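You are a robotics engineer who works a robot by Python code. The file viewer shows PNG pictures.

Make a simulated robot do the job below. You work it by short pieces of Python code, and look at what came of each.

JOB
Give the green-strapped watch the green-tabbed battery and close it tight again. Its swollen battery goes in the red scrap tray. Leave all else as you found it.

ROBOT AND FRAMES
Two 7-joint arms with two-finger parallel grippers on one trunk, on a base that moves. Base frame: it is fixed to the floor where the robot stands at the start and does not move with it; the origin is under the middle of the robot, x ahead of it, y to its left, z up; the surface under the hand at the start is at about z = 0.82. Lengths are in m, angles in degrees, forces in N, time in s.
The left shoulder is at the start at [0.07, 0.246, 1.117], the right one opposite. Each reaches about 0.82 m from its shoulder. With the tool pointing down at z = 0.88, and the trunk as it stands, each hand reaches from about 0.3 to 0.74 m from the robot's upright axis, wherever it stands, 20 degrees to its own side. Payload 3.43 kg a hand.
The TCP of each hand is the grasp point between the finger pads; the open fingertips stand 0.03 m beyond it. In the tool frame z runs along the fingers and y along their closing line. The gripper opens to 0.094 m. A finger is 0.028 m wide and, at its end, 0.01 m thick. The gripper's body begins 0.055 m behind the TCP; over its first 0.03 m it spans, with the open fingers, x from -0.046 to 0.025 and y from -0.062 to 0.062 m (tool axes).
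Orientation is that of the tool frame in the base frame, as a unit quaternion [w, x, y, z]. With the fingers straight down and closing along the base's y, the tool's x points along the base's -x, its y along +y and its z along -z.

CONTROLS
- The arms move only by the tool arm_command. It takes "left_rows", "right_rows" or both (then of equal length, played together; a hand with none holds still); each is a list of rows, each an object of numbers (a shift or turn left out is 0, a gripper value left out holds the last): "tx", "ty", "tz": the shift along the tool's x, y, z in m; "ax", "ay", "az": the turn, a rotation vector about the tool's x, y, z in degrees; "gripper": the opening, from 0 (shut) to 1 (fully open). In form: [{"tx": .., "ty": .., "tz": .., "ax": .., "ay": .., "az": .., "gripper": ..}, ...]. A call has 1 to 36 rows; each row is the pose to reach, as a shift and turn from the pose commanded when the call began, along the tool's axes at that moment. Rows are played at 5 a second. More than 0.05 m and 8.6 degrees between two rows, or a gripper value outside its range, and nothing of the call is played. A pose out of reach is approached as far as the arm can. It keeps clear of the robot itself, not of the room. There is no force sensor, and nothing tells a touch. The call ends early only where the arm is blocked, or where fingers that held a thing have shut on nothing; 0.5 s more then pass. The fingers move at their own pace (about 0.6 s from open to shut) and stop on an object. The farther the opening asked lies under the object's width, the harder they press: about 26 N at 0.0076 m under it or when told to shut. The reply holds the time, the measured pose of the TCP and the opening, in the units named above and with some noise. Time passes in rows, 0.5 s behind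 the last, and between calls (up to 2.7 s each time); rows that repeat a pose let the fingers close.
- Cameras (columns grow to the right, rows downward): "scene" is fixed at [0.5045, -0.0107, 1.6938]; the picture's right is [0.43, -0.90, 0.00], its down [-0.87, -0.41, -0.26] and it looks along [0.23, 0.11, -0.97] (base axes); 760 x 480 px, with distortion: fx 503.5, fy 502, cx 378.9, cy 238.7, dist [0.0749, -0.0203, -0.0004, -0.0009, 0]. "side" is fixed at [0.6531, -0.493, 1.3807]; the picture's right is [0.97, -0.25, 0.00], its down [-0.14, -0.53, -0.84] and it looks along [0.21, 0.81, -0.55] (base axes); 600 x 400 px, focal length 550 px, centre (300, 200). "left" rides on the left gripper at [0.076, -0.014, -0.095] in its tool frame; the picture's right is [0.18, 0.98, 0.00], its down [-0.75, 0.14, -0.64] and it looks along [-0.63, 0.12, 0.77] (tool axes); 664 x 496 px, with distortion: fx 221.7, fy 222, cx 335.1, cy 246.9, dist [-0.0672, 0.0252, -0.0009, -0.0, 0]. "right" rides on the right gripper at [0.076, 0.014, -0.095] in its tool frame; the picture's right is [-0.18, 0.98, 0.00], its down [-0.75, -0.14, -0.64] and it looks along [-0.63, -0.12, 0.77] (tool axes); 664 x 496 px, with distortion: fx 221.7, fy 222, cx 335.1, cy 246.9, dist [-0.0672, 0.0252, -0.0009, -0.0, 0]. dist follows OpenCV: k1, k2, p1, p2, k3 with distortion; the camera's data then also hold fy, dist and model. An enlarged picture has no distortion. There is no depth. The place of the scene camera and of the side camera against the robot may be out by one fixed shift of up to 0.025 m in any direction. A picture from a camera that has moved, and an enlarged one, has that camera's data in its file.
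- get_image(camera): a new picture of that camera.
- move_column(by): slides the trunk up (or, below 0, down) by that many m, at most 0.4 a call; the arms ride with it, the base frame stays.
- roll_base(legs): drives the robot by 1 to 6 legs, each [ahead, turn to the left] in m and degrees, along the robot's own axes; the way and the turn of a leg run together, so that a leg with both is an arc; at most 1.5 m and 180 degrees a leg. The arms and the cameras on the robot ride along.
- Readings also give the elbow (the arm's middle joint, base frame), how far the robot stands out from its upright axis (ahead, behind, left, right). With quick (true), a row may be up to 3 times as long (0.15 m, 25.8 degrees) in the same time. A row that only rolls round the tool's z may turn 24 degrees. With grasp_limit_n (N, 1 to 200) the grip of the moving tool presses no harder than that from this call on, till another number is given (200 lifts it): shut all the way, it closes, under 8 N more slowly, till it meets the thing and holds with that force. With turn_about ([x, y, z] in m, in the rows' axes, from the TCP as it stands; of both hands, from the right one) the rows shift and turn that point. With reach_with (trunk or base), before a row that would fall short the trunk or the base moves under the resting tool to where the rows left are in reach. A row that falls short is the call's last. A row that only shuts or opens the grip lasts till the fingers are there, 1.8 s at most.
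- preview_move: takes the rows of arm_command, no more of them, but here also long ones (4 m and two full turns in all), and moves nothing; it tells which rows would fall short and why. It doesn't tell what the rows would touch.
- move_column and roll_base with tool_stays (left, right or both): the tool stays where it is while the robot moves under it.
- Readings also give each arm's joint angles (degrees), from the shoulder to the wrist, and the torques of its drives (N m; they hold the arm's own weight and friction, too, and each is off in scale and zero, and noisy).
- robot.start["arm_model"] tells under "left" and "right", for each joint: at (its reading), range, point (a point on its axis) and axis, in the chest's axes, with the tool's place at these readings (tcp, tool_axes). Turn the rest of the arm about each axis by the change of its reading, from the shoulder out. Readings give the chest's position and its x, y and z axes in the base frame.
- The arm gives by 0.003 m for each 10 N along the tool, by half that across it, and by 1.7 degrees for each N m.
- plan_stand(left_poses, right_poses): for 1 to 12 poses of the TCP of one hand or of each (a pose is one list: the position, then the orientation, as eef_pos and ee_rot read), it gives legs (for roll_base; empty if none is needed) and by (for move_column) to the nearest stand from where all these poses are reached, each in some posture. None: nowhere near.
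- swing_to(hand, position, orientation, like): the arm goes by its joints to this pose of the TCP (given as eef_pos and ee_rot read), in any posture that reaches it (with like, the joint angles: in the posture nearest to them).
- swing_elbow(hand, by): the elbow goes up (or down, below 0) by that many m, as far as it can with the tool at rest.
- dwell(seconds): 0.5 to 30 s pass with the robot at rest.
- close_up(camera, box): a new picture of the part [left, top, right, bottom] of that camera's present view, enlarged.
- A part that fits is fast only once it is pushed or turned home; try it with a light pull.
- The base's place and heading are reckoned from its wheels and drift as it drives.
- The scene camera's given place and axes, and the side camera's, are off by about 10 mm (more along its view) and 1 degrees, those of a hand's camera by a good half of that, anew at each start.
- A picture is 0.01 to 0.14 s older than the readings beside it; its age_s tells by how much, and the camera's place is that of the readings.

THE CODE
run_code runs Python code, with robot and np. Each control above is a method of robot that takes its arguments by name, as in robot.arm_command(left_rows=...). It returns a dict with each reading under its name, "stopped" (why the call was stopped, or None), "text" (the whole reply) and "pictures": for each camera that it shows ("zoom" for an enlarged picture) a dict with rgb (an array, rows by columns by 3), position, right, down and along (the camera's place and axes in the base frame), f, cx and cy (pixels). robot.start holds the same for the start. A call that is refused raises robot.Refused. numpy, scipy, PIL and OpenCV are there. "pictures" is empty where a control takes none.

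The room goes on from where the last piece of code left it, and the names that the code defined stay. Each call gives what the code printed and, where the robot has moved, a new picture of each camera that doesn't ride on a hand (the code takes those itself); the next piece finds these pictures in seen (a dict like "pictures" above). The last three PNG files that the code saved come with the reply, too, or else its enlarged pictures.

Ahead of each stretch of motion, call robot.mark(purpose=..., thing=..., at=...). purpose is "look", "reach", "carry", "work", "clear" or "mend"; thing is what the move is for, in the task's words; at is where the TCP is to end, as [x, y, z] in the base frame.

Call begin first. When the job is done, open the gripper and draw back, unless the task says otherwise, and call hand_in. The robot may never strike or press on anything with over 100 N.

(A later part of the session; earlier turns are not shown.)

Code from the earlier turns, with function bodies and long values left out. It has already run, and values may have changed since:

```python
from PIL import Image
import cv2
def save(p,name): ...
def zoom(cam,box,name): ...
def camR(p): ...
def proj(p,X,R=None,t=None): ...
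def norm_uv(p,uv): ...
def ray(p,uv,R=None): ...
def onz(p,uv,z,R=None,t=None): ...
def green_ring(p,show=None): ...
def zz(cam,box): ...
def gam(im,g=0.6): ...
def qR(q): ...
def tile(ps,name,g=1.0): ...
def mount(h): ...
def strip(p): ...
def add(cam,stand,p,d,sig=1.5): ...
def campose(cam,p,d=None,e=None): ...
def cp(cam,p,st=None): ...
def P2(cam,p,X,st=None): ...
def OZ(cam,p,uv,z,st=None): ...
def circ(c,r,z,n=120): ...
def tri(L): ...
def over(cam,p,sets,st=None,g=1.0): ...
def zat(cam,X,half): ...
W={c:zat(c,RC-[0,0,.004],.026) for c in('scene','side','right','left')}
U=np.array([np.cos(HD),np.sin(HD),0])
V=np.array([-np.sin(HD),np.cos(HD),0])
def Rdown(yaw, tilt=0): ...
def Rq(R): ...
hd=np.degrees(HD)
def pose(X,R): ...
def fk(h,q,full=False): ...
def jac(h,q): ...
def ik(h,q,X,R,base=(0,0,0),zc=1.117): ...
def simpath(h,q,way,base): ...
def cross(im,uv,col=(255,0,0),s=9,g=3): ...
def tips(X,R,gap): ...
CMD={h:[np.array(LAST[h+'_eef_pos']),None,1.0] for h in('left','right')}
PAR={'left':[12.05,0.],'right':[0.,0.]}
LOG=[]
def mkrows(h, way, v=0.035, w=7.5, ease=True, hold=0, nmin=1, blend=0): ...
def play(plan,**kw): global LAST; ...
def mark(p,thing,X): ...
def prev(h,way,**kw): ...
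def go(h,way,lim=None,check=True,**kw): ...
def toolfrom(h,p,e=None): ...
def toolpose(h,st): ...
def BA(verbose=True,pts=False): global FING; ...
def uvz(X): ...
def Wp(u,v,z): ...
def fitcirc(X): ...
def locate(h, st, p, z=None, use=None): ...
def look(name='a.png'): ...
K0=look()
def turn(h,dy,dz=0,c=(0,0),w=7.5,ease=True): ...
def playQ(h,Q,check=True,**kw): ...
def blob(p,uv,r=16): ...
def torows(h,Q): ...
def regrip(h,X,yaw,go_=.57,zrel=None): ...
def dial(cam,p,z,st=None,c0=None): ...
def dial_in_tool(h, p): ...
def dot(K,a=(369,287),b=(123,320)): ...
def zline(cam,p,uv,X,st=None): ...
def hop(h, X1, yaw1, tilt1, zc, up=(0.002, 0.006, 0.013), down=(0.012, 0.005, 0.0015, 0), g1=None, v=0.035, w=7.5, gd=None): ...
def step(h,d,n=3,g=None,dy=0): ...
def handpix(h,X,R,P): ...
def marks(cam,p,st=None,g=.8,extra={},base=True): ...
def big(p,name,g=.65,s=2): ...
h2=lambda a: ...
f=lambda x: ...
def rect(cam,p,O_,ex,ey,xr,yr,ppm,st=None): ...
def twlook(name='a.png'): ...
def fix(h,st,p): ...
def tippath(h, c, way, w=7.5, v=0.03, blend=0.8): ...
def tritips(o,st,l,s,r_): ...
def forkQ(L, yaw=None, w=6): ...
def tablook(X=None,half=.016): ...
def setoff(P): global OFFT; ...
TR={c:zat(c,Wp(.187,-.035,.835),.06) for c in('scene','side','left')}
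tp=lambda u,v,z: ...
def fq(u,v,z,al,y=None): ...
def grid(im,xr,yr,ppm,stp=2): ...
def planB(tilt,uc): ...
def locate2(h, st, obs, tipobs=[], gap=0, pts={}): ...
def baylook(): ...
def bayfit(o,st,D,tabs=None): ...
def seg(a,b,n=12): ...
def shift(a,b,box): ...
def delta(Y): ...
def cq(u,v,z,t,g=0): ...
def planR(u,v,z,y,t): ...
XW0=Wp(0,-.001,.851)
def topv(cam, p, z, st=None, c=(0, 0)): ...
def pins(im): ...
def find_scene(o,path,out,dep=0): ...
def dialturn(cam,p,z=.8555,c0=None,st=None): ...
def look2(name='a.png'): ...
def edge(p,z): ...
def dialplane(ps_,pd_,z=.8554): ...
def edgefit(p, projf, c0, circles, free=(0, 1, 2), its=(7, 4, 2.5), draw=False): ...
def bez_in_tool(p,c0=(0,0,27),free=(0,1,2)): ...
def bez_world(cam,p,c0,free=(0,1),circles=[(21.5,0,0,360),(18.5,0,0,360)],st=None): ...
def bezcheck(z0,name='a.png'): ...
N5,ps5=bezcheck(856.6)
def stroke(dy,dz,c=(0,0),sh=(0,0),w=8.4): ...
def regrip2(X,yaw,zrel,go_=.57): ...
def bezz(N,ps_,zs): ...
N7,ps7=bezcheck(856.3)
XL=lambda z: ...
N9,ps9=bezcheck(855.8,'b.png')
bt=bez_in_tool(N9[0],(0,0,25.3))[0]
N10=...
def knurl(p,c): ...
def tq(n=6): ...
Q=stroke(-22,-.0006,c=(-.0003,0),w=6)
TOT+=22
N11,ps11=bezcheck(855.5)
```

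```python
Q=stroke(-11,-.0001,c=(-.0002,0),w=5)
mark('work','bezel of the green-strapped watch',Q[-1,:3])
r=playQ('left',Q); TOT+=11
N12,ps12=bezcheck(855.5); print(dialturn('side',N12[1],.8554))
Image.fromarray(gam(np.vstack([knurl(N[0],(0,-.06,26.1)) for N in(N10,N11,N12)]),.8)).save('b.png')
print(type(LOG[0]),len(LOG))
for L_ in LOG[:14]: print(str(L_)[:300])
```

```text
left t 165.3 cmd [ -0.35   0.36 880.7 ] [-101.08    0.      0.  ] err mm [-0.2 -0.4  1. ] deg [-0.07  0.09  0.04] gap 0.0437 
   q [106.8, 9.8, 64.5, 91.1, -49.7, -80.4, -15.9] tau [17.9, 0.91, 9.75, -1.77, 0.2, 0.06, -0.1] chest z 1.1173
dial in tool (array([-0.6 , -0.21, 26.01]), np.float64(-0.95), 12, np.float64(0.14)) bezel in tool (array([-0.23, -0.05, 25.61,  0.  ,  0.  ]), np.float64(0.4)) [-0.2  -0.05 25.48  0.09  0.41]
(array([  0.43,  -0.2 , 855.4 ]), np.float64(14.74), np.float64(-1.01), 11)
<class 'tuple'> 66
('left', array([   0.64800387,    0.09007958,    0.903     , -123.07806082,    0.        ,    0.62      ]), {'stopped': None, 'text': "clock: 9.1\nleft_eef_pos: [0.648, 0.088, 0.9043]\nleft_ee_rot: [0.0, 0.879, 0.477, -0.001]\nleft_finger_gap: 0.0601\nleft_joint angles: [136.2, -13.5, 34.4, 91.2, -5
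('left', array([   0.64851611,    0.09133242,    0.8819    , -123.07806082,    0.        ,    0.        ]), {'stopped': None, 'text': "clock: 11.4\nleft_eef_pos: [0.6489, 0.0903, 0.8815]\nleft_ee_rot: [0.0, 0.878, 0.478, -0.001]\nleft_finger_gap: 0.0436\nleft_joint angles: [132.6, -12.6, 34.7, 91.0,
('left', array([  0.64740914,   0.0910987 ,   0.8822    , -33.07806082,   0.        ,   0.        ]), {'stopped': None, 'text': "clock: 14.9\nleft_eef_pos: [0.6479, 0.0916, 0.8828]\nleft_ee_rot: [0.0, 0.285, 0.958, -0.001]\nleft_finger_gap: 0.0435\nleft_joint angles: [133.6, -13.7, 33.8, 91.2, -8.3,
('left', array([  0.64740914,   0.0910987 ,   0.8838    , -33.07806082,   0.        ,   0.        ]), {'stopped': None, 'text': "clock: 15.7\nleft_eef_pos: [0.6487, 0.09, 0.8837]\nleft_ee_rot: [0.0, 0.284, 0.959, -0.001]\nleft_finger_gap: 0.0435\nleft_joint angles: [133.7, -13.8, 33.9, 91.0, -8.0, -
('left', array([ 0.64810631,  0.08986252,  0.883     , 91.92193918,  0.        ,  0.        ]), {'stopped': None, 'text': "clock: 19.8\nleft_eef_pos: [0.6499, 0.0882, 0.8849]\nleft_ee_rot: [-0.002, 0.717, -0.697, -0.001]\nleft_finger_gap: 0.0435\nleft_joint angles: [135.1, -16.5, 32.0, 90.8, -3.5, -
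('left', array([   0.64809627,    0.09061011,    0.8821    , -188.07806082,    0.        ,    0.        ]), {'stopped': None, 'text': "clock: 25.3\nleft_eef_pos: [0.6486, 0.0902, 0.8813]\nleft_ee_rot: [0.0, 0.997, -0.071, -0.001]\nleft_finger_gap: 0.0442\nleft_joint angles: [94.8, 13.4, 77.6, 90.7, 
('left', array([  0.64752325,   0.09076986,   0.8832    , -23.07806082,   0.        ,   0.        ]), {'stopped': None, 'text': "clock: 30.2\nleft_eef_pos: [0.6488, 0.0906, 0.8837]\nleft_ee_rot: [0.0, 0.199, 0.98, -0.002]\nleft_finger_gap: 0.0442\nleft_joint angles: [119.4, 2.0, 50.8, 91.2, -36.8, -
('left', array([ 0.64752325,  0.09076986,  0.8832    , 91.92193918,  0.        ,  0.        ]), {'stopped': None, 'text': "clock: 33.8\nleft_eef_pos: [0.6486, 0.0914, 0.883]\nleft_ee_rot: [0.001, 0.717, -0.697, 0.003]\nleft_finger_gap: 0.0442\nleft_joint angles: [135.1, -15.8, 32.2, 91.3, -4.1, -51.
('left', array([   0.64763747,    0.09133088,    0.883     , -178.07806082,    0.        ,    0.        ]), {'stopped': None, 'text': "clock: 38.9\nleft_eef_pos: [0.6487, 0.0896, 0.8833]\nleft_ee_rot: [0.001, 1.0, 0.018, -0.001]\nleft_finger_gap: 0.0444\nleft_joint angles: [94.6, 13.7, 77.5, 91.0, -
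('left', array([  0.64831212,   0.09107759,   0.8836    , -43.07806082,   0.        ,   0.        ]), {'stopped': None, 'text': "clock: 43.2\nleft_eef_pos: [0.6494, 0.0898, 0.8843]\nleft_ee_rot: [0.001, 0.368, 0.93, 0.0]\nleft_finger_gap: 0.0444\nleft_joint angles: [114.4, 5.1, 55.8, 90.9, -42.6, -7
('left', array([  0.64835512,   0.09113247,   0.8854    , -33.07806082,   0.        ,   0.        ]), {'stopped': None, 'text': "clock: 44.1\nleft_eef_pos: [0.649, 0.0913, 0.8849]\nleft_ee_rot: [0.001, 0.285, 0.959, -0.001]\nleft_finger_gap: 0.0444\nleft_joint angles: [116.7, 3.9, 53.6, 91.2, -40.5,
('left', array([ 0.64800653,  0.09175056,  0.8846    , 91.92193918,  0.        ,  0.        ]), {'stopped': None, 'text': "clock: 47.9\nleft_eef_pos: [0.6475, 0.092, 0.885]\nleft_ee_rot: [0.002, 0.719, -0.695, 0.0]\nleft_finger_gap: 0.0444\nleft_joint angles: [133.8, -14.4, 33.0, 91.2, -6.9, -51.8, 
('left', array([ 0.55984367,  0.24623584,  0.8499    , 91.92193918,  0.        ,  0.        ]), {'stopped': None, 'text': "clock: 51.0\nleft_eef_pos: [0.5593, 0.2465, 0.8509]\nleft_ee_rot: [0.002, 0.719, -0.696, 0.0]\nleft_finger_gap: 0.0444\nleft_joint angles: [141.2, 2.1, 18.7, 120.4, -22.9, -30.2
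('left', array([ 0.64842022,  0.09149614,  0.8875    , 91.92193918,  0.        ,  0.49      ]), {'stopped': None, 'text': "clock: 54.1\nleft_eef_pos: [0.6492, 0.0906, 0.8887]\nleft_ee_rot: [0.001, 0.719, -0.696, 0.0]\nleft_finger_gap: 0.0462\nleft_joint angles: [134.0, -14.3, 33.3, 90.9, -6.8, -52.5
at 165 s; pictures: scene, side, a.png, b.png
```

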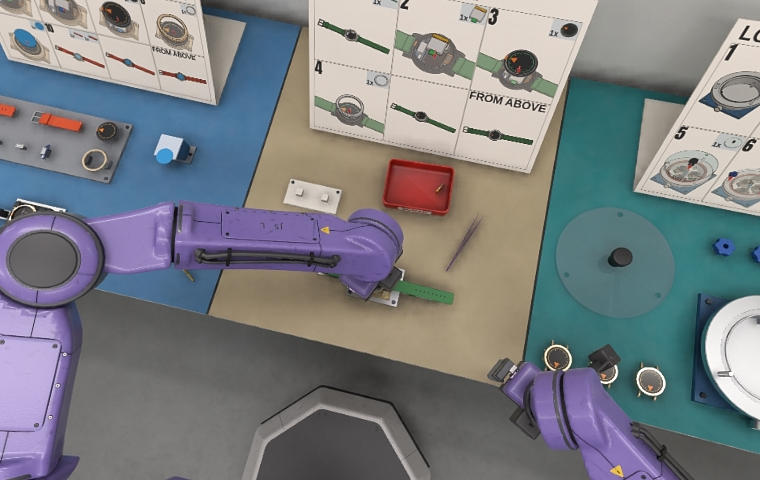

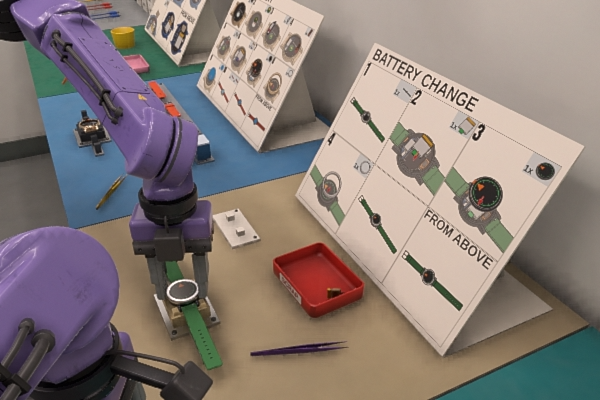

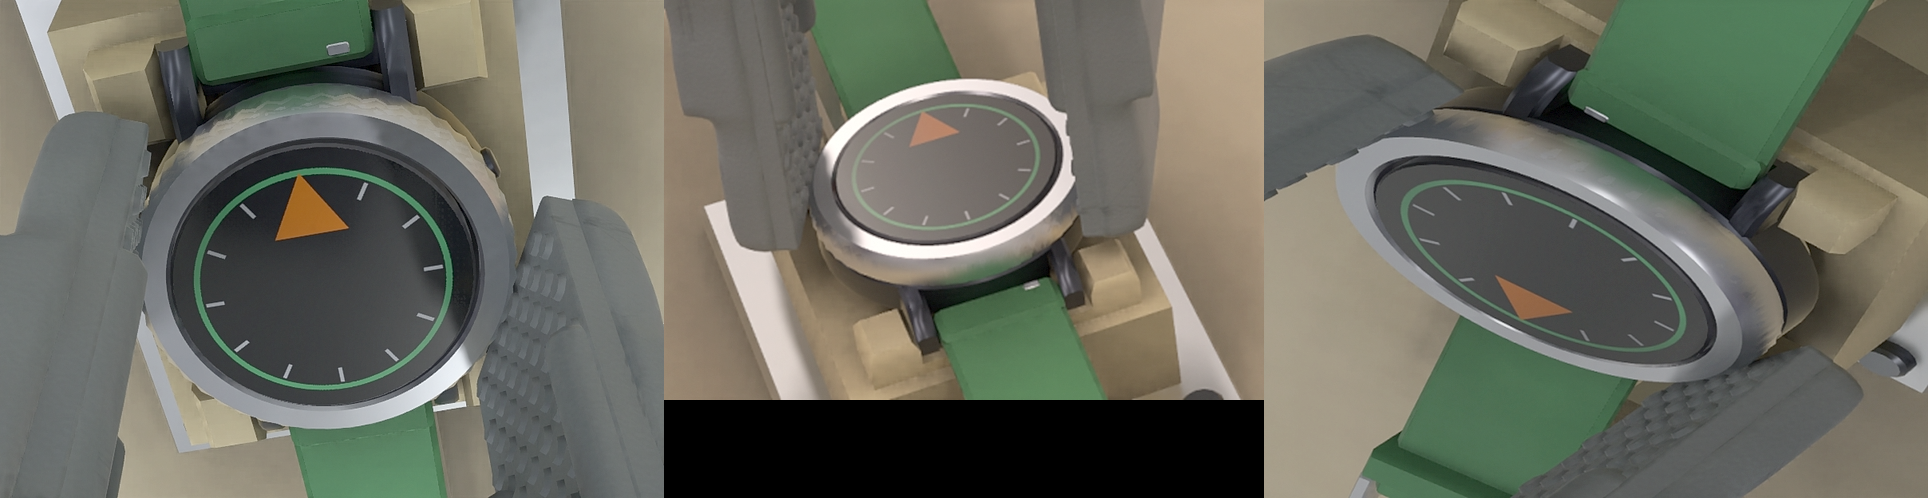

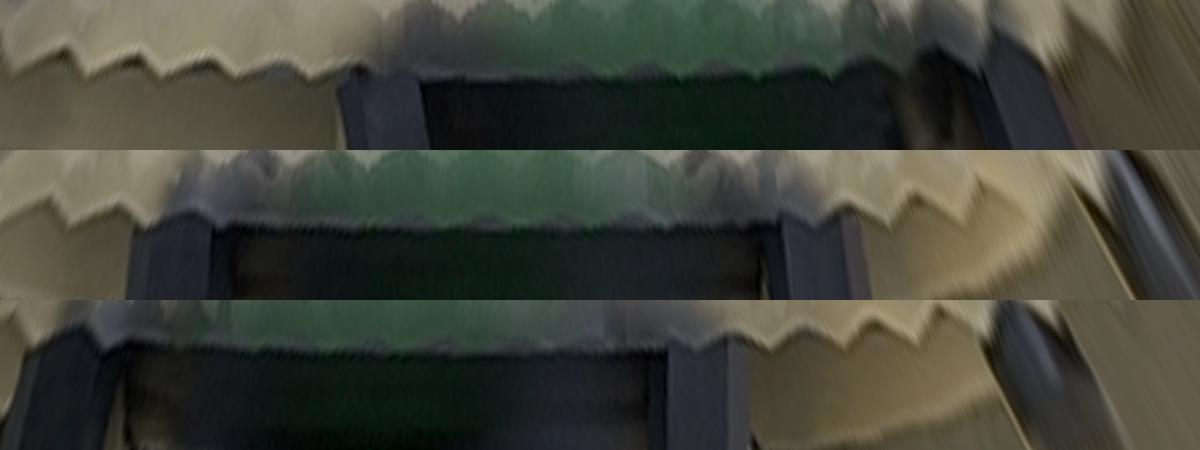

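```python
def knurlw(p,c,mid):
    # strip in bench angles about the bezel's centre
    Xt,Rt=toolfrom('left',p); R,t=cp('left',p); C=Xt+Rt@np.array(c[:3])/1000
    th=np.radians(mid+np.arange(-70,70,.1)); zs=np.arange(2,7.5,.04); T_,Z_=np.meshgrid(th,zs)
    X=C+.0226*(np.outer(np.cos(T_.ravel()),U)+np.outer(np.sin(T_.ravel()),V))-np.outer(Z_.ravel(),[0,0,.001])
    uv=proj(p,X,R,t).astype(np.float32); im=cv2.remap(p['rgb'],uv[:,0].reshape(T_.shape),uv[:,1].reshape(T_.shape),cv2.INTER_CUBIC)
    for x in range(25,1400,75): cv2.line(im,(x,0),(x,15),(255,0,0))
    return im
S_=[]
for p,c0,mid in((N5[0],(.2,0,24.9),-90),(N7[0],(.2,0,24.4),-90),(N9[0],(0,0,26.1),-90),(N10[0],(0,0,26.1),90),(N11[0],(0,0,26),90),(N12[0],(-.2,0,25.6),90),(K0[0],(-.65,0,26.1),90)):
    S_.append(knurlw(p,bez_in_tool(p,c0)[0],mid))
Image.fromarray(gam(np.vstack(S_),.75)).save('a.png')
for L_ in LOG[1:12]: print(round(L_[1][3]-hd),L_[2]['left_joint torques'][6],L_[2]['left_finger_gap'])
```

```text
-135 -0.01 0.0436
-45 0.05 0.0435
-45 0.02 0.0435
80 0.08 0.0435
-200 -0.06 0.0442
-35 0.09 0.0442
80 0.1 0.0442
-190 0.01 0.0444
-55 0.04 0.0444
-45 0.09 0.0444
80 0.01 0.0444
at 165 s; pictures: a.png
```

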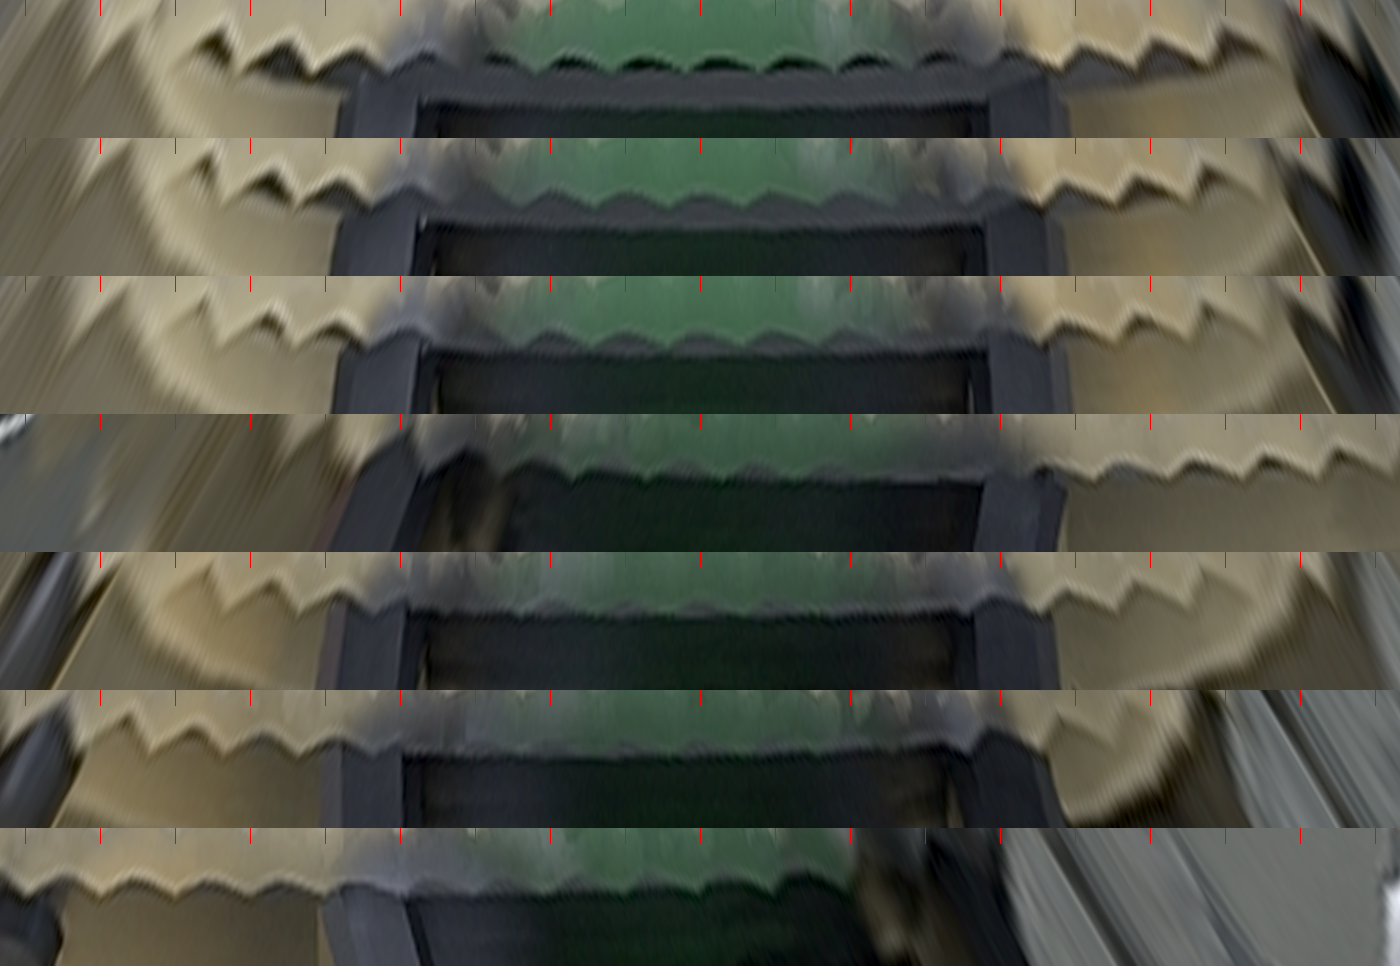

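```python
d=np.array([0,0,.003])
mark('work','bezel of the green-strapped watch',CMD['left'][0]+d)
r=playQ('left',step('left',d,3))
N13,ps13=bezcheck(857); print(dialturn('side',N13[1],.8574))
tile([N12[1],N13[1]],'b.png',.7)
```

```text
left t 166.2 cmd [ -0.35   0.36 883.7 ] [-101.08    0.      0.  ] err mm [ 0.2 -0.7 -0.1] deg [-0.15  0.18  0.04] gap 0.0437 
   q [106.9, 9.7, 64.5, 91.0, -49.3, -80.6, -16.0] tau [18.83, 2.27, 11.04, -2.31, 0.15, 0.04, -0.15] chest z 1.1173
dial in tool (array([-0.74, -0.19, 26.23]), np.float64(-0.92), 12, np.float64(0.12)) bezel in tool (array([-0.43, -0.05, 25.9 ,  0.  ,  0.  ]), np.float64(0.53)) [-0.23 -0.06 25.49  0.05  0.68]
(array([  0.28,  -1.24, 857.4 ]), np.float64(14.76), np.float64(-1.06), 11)
at 166 s; pictures: scene, side, a.png, b.png
```

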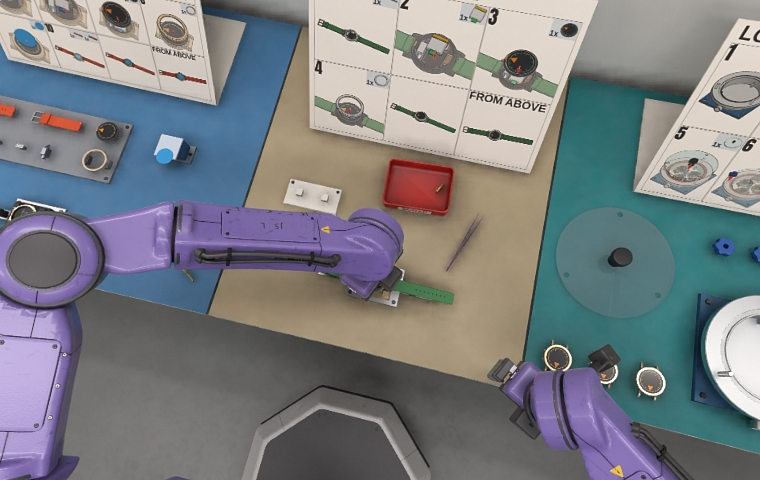

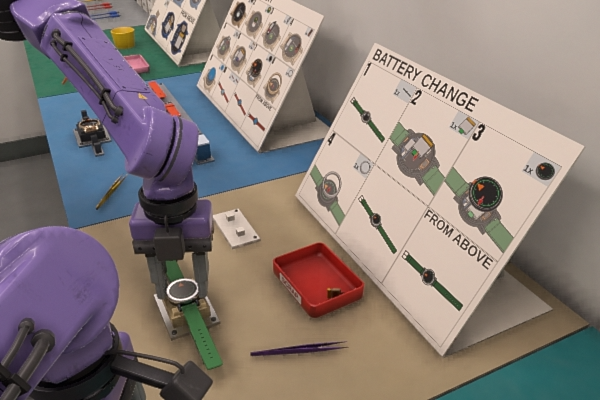

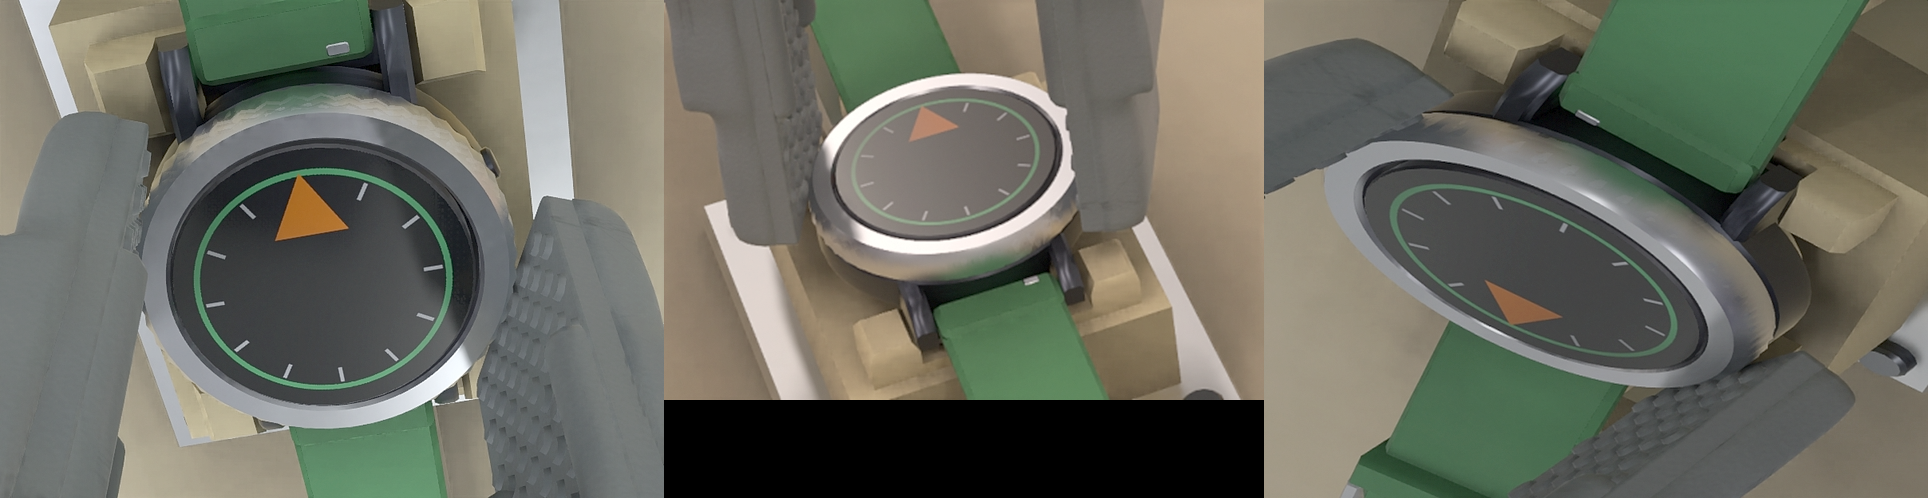

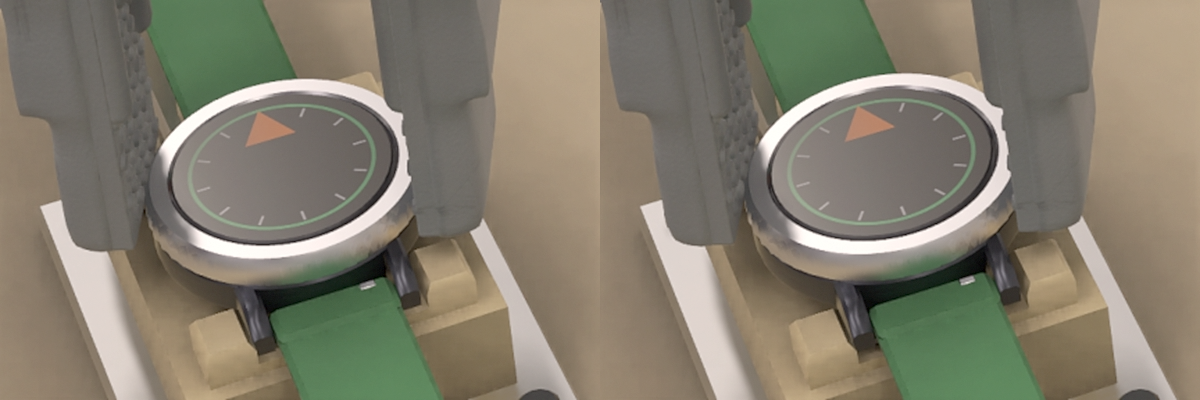

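```python
h='left'; y0=PAR[h][0]
Qa=step(h,[0,0,-.0022],3); X0=Qa[-1,:3].copy()
XE=Wp(-.06,.16,.98)
sv=[a.copy() if hasattr(a,'copy') else a for a in CMD[h]]
CMD[h][0]=X0; CMD[h][2]=.62
Qb=hop(h,XE,y0,0,.98,up=(.003,.011,.026),down=(0,),g1=1.0,v=.04)
CMD[h]=sv
Qb=np.vstack([np.r_[X0,y0,0,.62],Qb]); print(uvz(Qb[:,:3]))
mark('carry','green-strapped watch',X0); r=playQ(h,Qa)
mark('clear','green-strapped watch',XE); r=playQ(h,Qb)
M2=[zat('scene',XW0,.03),zz('side',[152,270,218,318]),zat('right',XW0,.033)]
tile([M2[0],M2[1],W['side']],'a.png',.7)
print('now',dialplane(M2[0],M2[1]),'at start',dialplane(W['scene'],W['side']))
for nm,ps_,pd_ in(('now',M2[0],M2[1]),('start',W['scene'],W['side'])):
    c0=dialplane(ps_,pd_)[0]
    c2,e2,_=bez_world('scene',ps_,(c0[0],c0[1],855.4)); c,e,_=bez_world('side',pd_,(c2[0],c2[1]-.2,855.4)); print(nm,c[:2],c2[:2],'bezel top z',round(855.4+(c[1]+.2-c2[1])/1.09,2))
tile([zat('scene',TR if np.shape(TR)==(3,) else Wp(.17,-.04,.83),.06),zz('side',[262,235,382,320])],'b.png',.7)
tile([robot.start['pictures']['scene'],robot.get_image(camera='scene')['pictures']['scene']],'c.png')
```

```text
[[ -0.35   0.36 881.5 ]
 [ -0.35   0.36 884.5 ]
 [ -0.35   0.36 892.5 ]
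 [ -0.35   0.36 907.5 ]
 [ -5.53  14.23 938.78]
 [-14.05  37.03 960.98]
 [-24.58  65.2  975.35]
 [-35.77  95.16 983.17]
 [-46.3  123.32 985.71]
 [-54.82 146.13 984.23]
 [-60.   160.   980.  ]]
left t 167.0 cmd [ -0.35   0.36 881.5 ] [-101.08    0.      0.  ] err mm [ 0.4 -1.1  0.5] deg [-0.15  0.18  0.04] gap 0.0437 
   q [106.8, 9.6, 64.4, 90.9, -49.4, -80.5, -16.1] tau [17.93, 1.1, 9.51, -2.29, -0.14, 0.12, -0.13] chest z 1.1174
left t 170.1 cmd [-60. 160. 980.] [-101.08    0.      1.  ] err mm [1.4 0.2 1. ] deg [-0.07  0.09 -0.04] gap 0.094 
   q [125.2, 44.9, 63.2, 121.9, -41.9, -92.1, -16.8] tau [14.65, -0.56, 9.17, -2.58, 0.04, -0.02, 0.01] chest z 1.1166
now (array([  0.47,  -0.6 , 855.4 ]), array([ 0.05, -0.01]), np.float64(855.4), 11) at start (array([  0.66,  -1.08, 855.42]), array([-0.  , -0.12]), np.float64(855.4), 11)
now [ 0.61 -0.95] [ 0.69 -0.72] bezel top z 855.37
start [ 0.61 -1.31] [ 0.6 -1.1] bezel top z 855.39
at 170 s; pictures: scene, side, a.png, b.png, c.png
```

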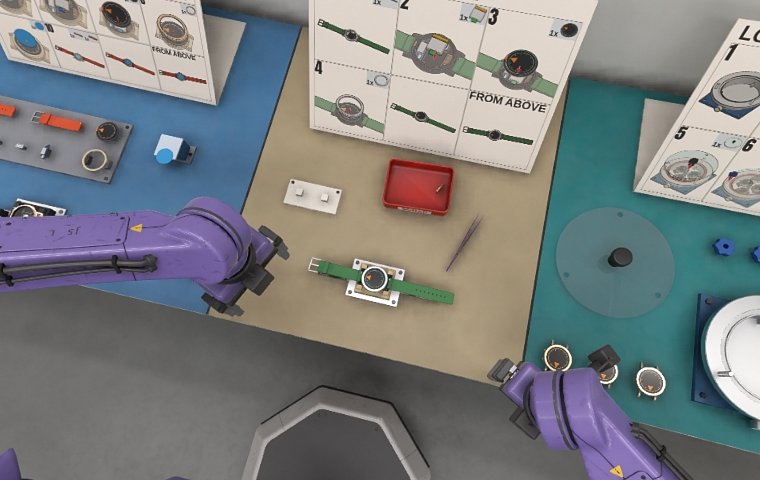

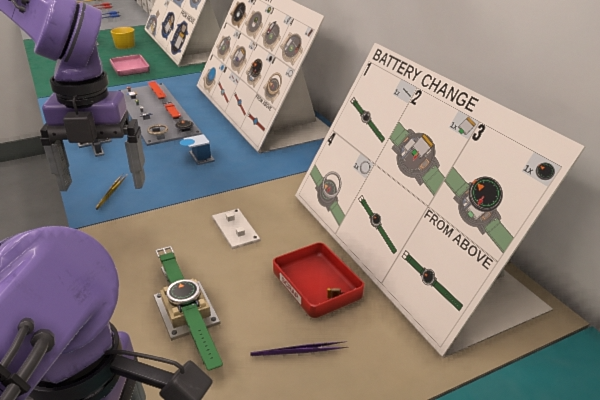

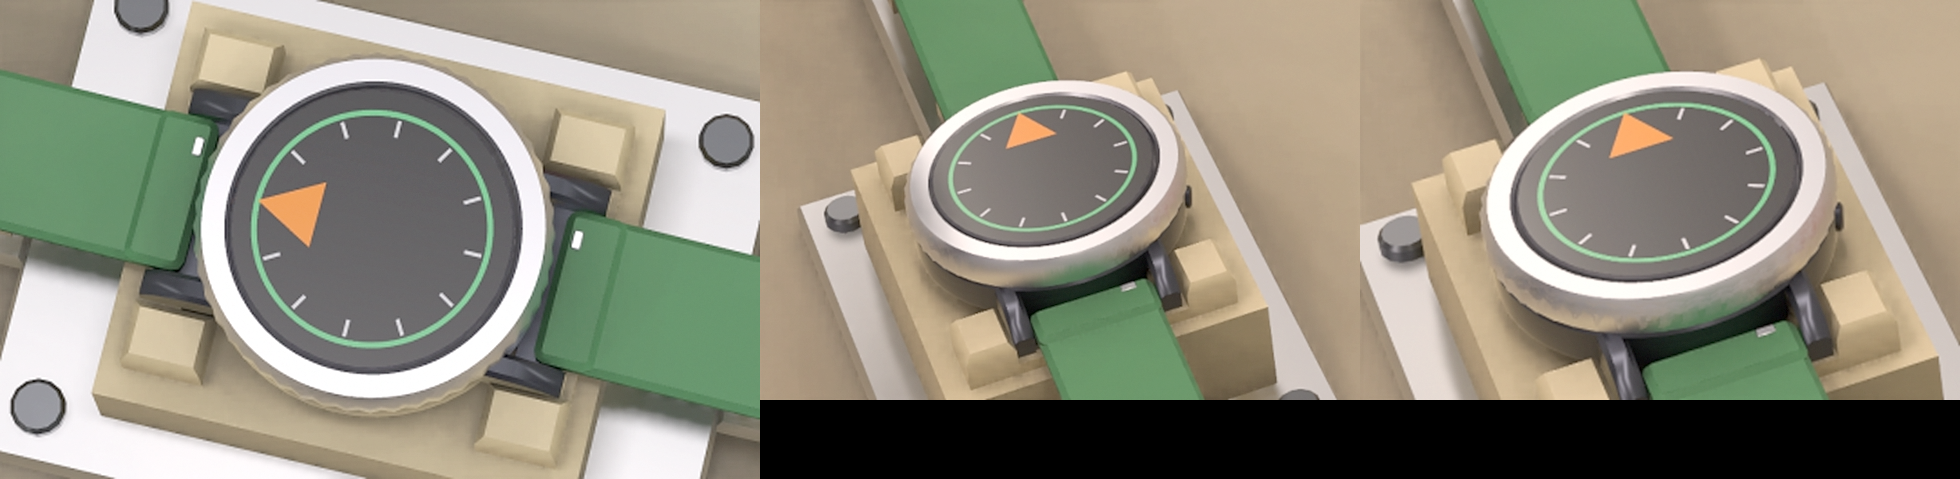

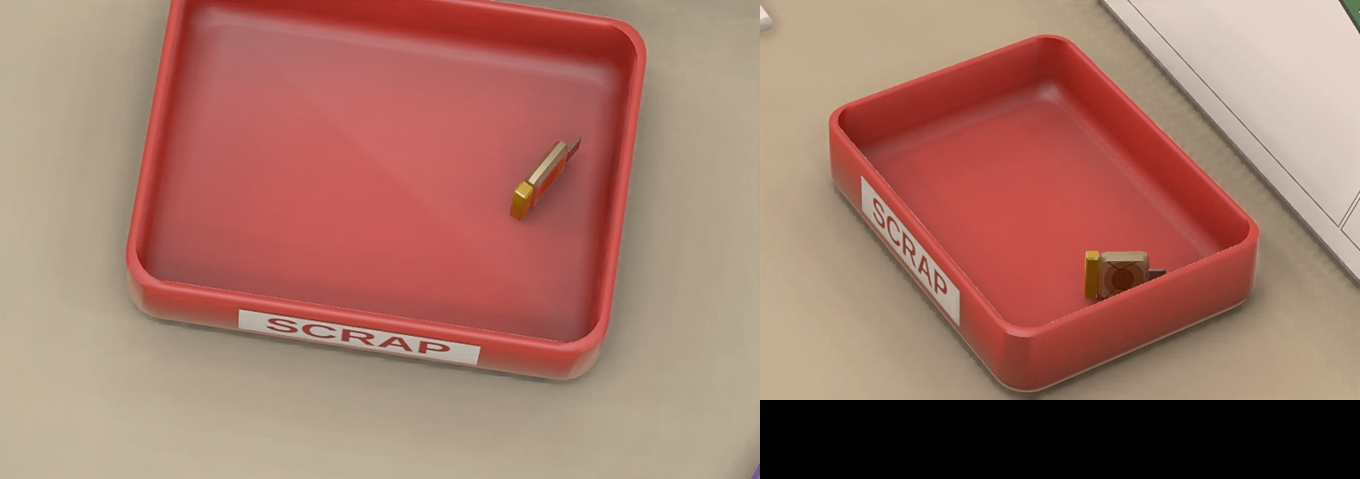

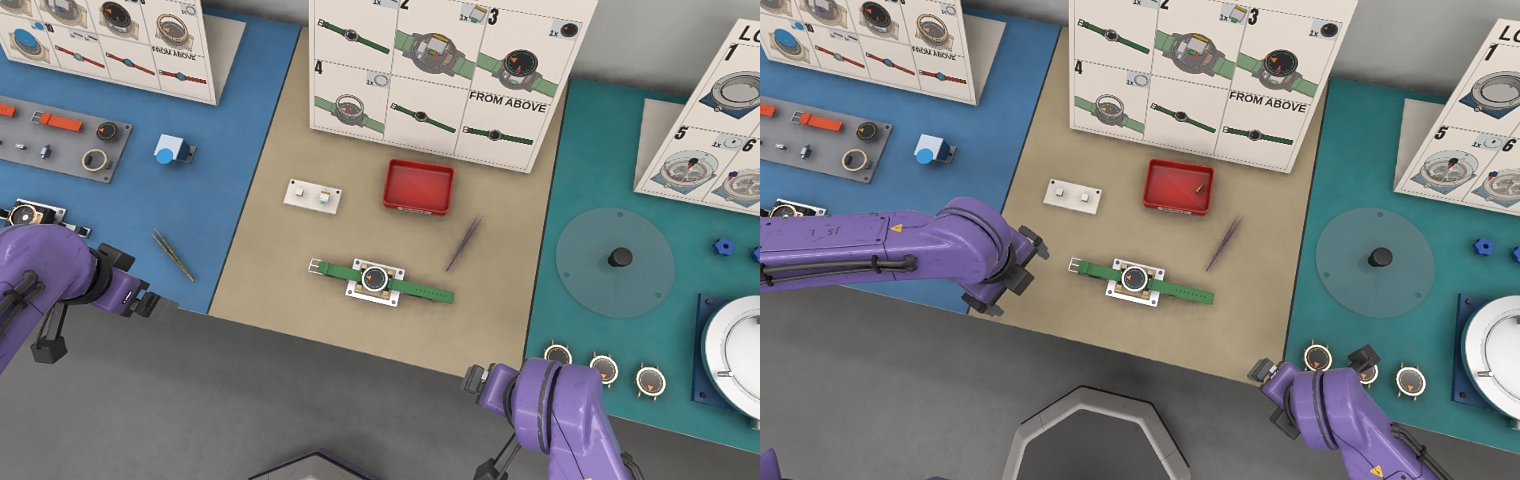

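Request:
hand_in()

```text
Handed in.
```

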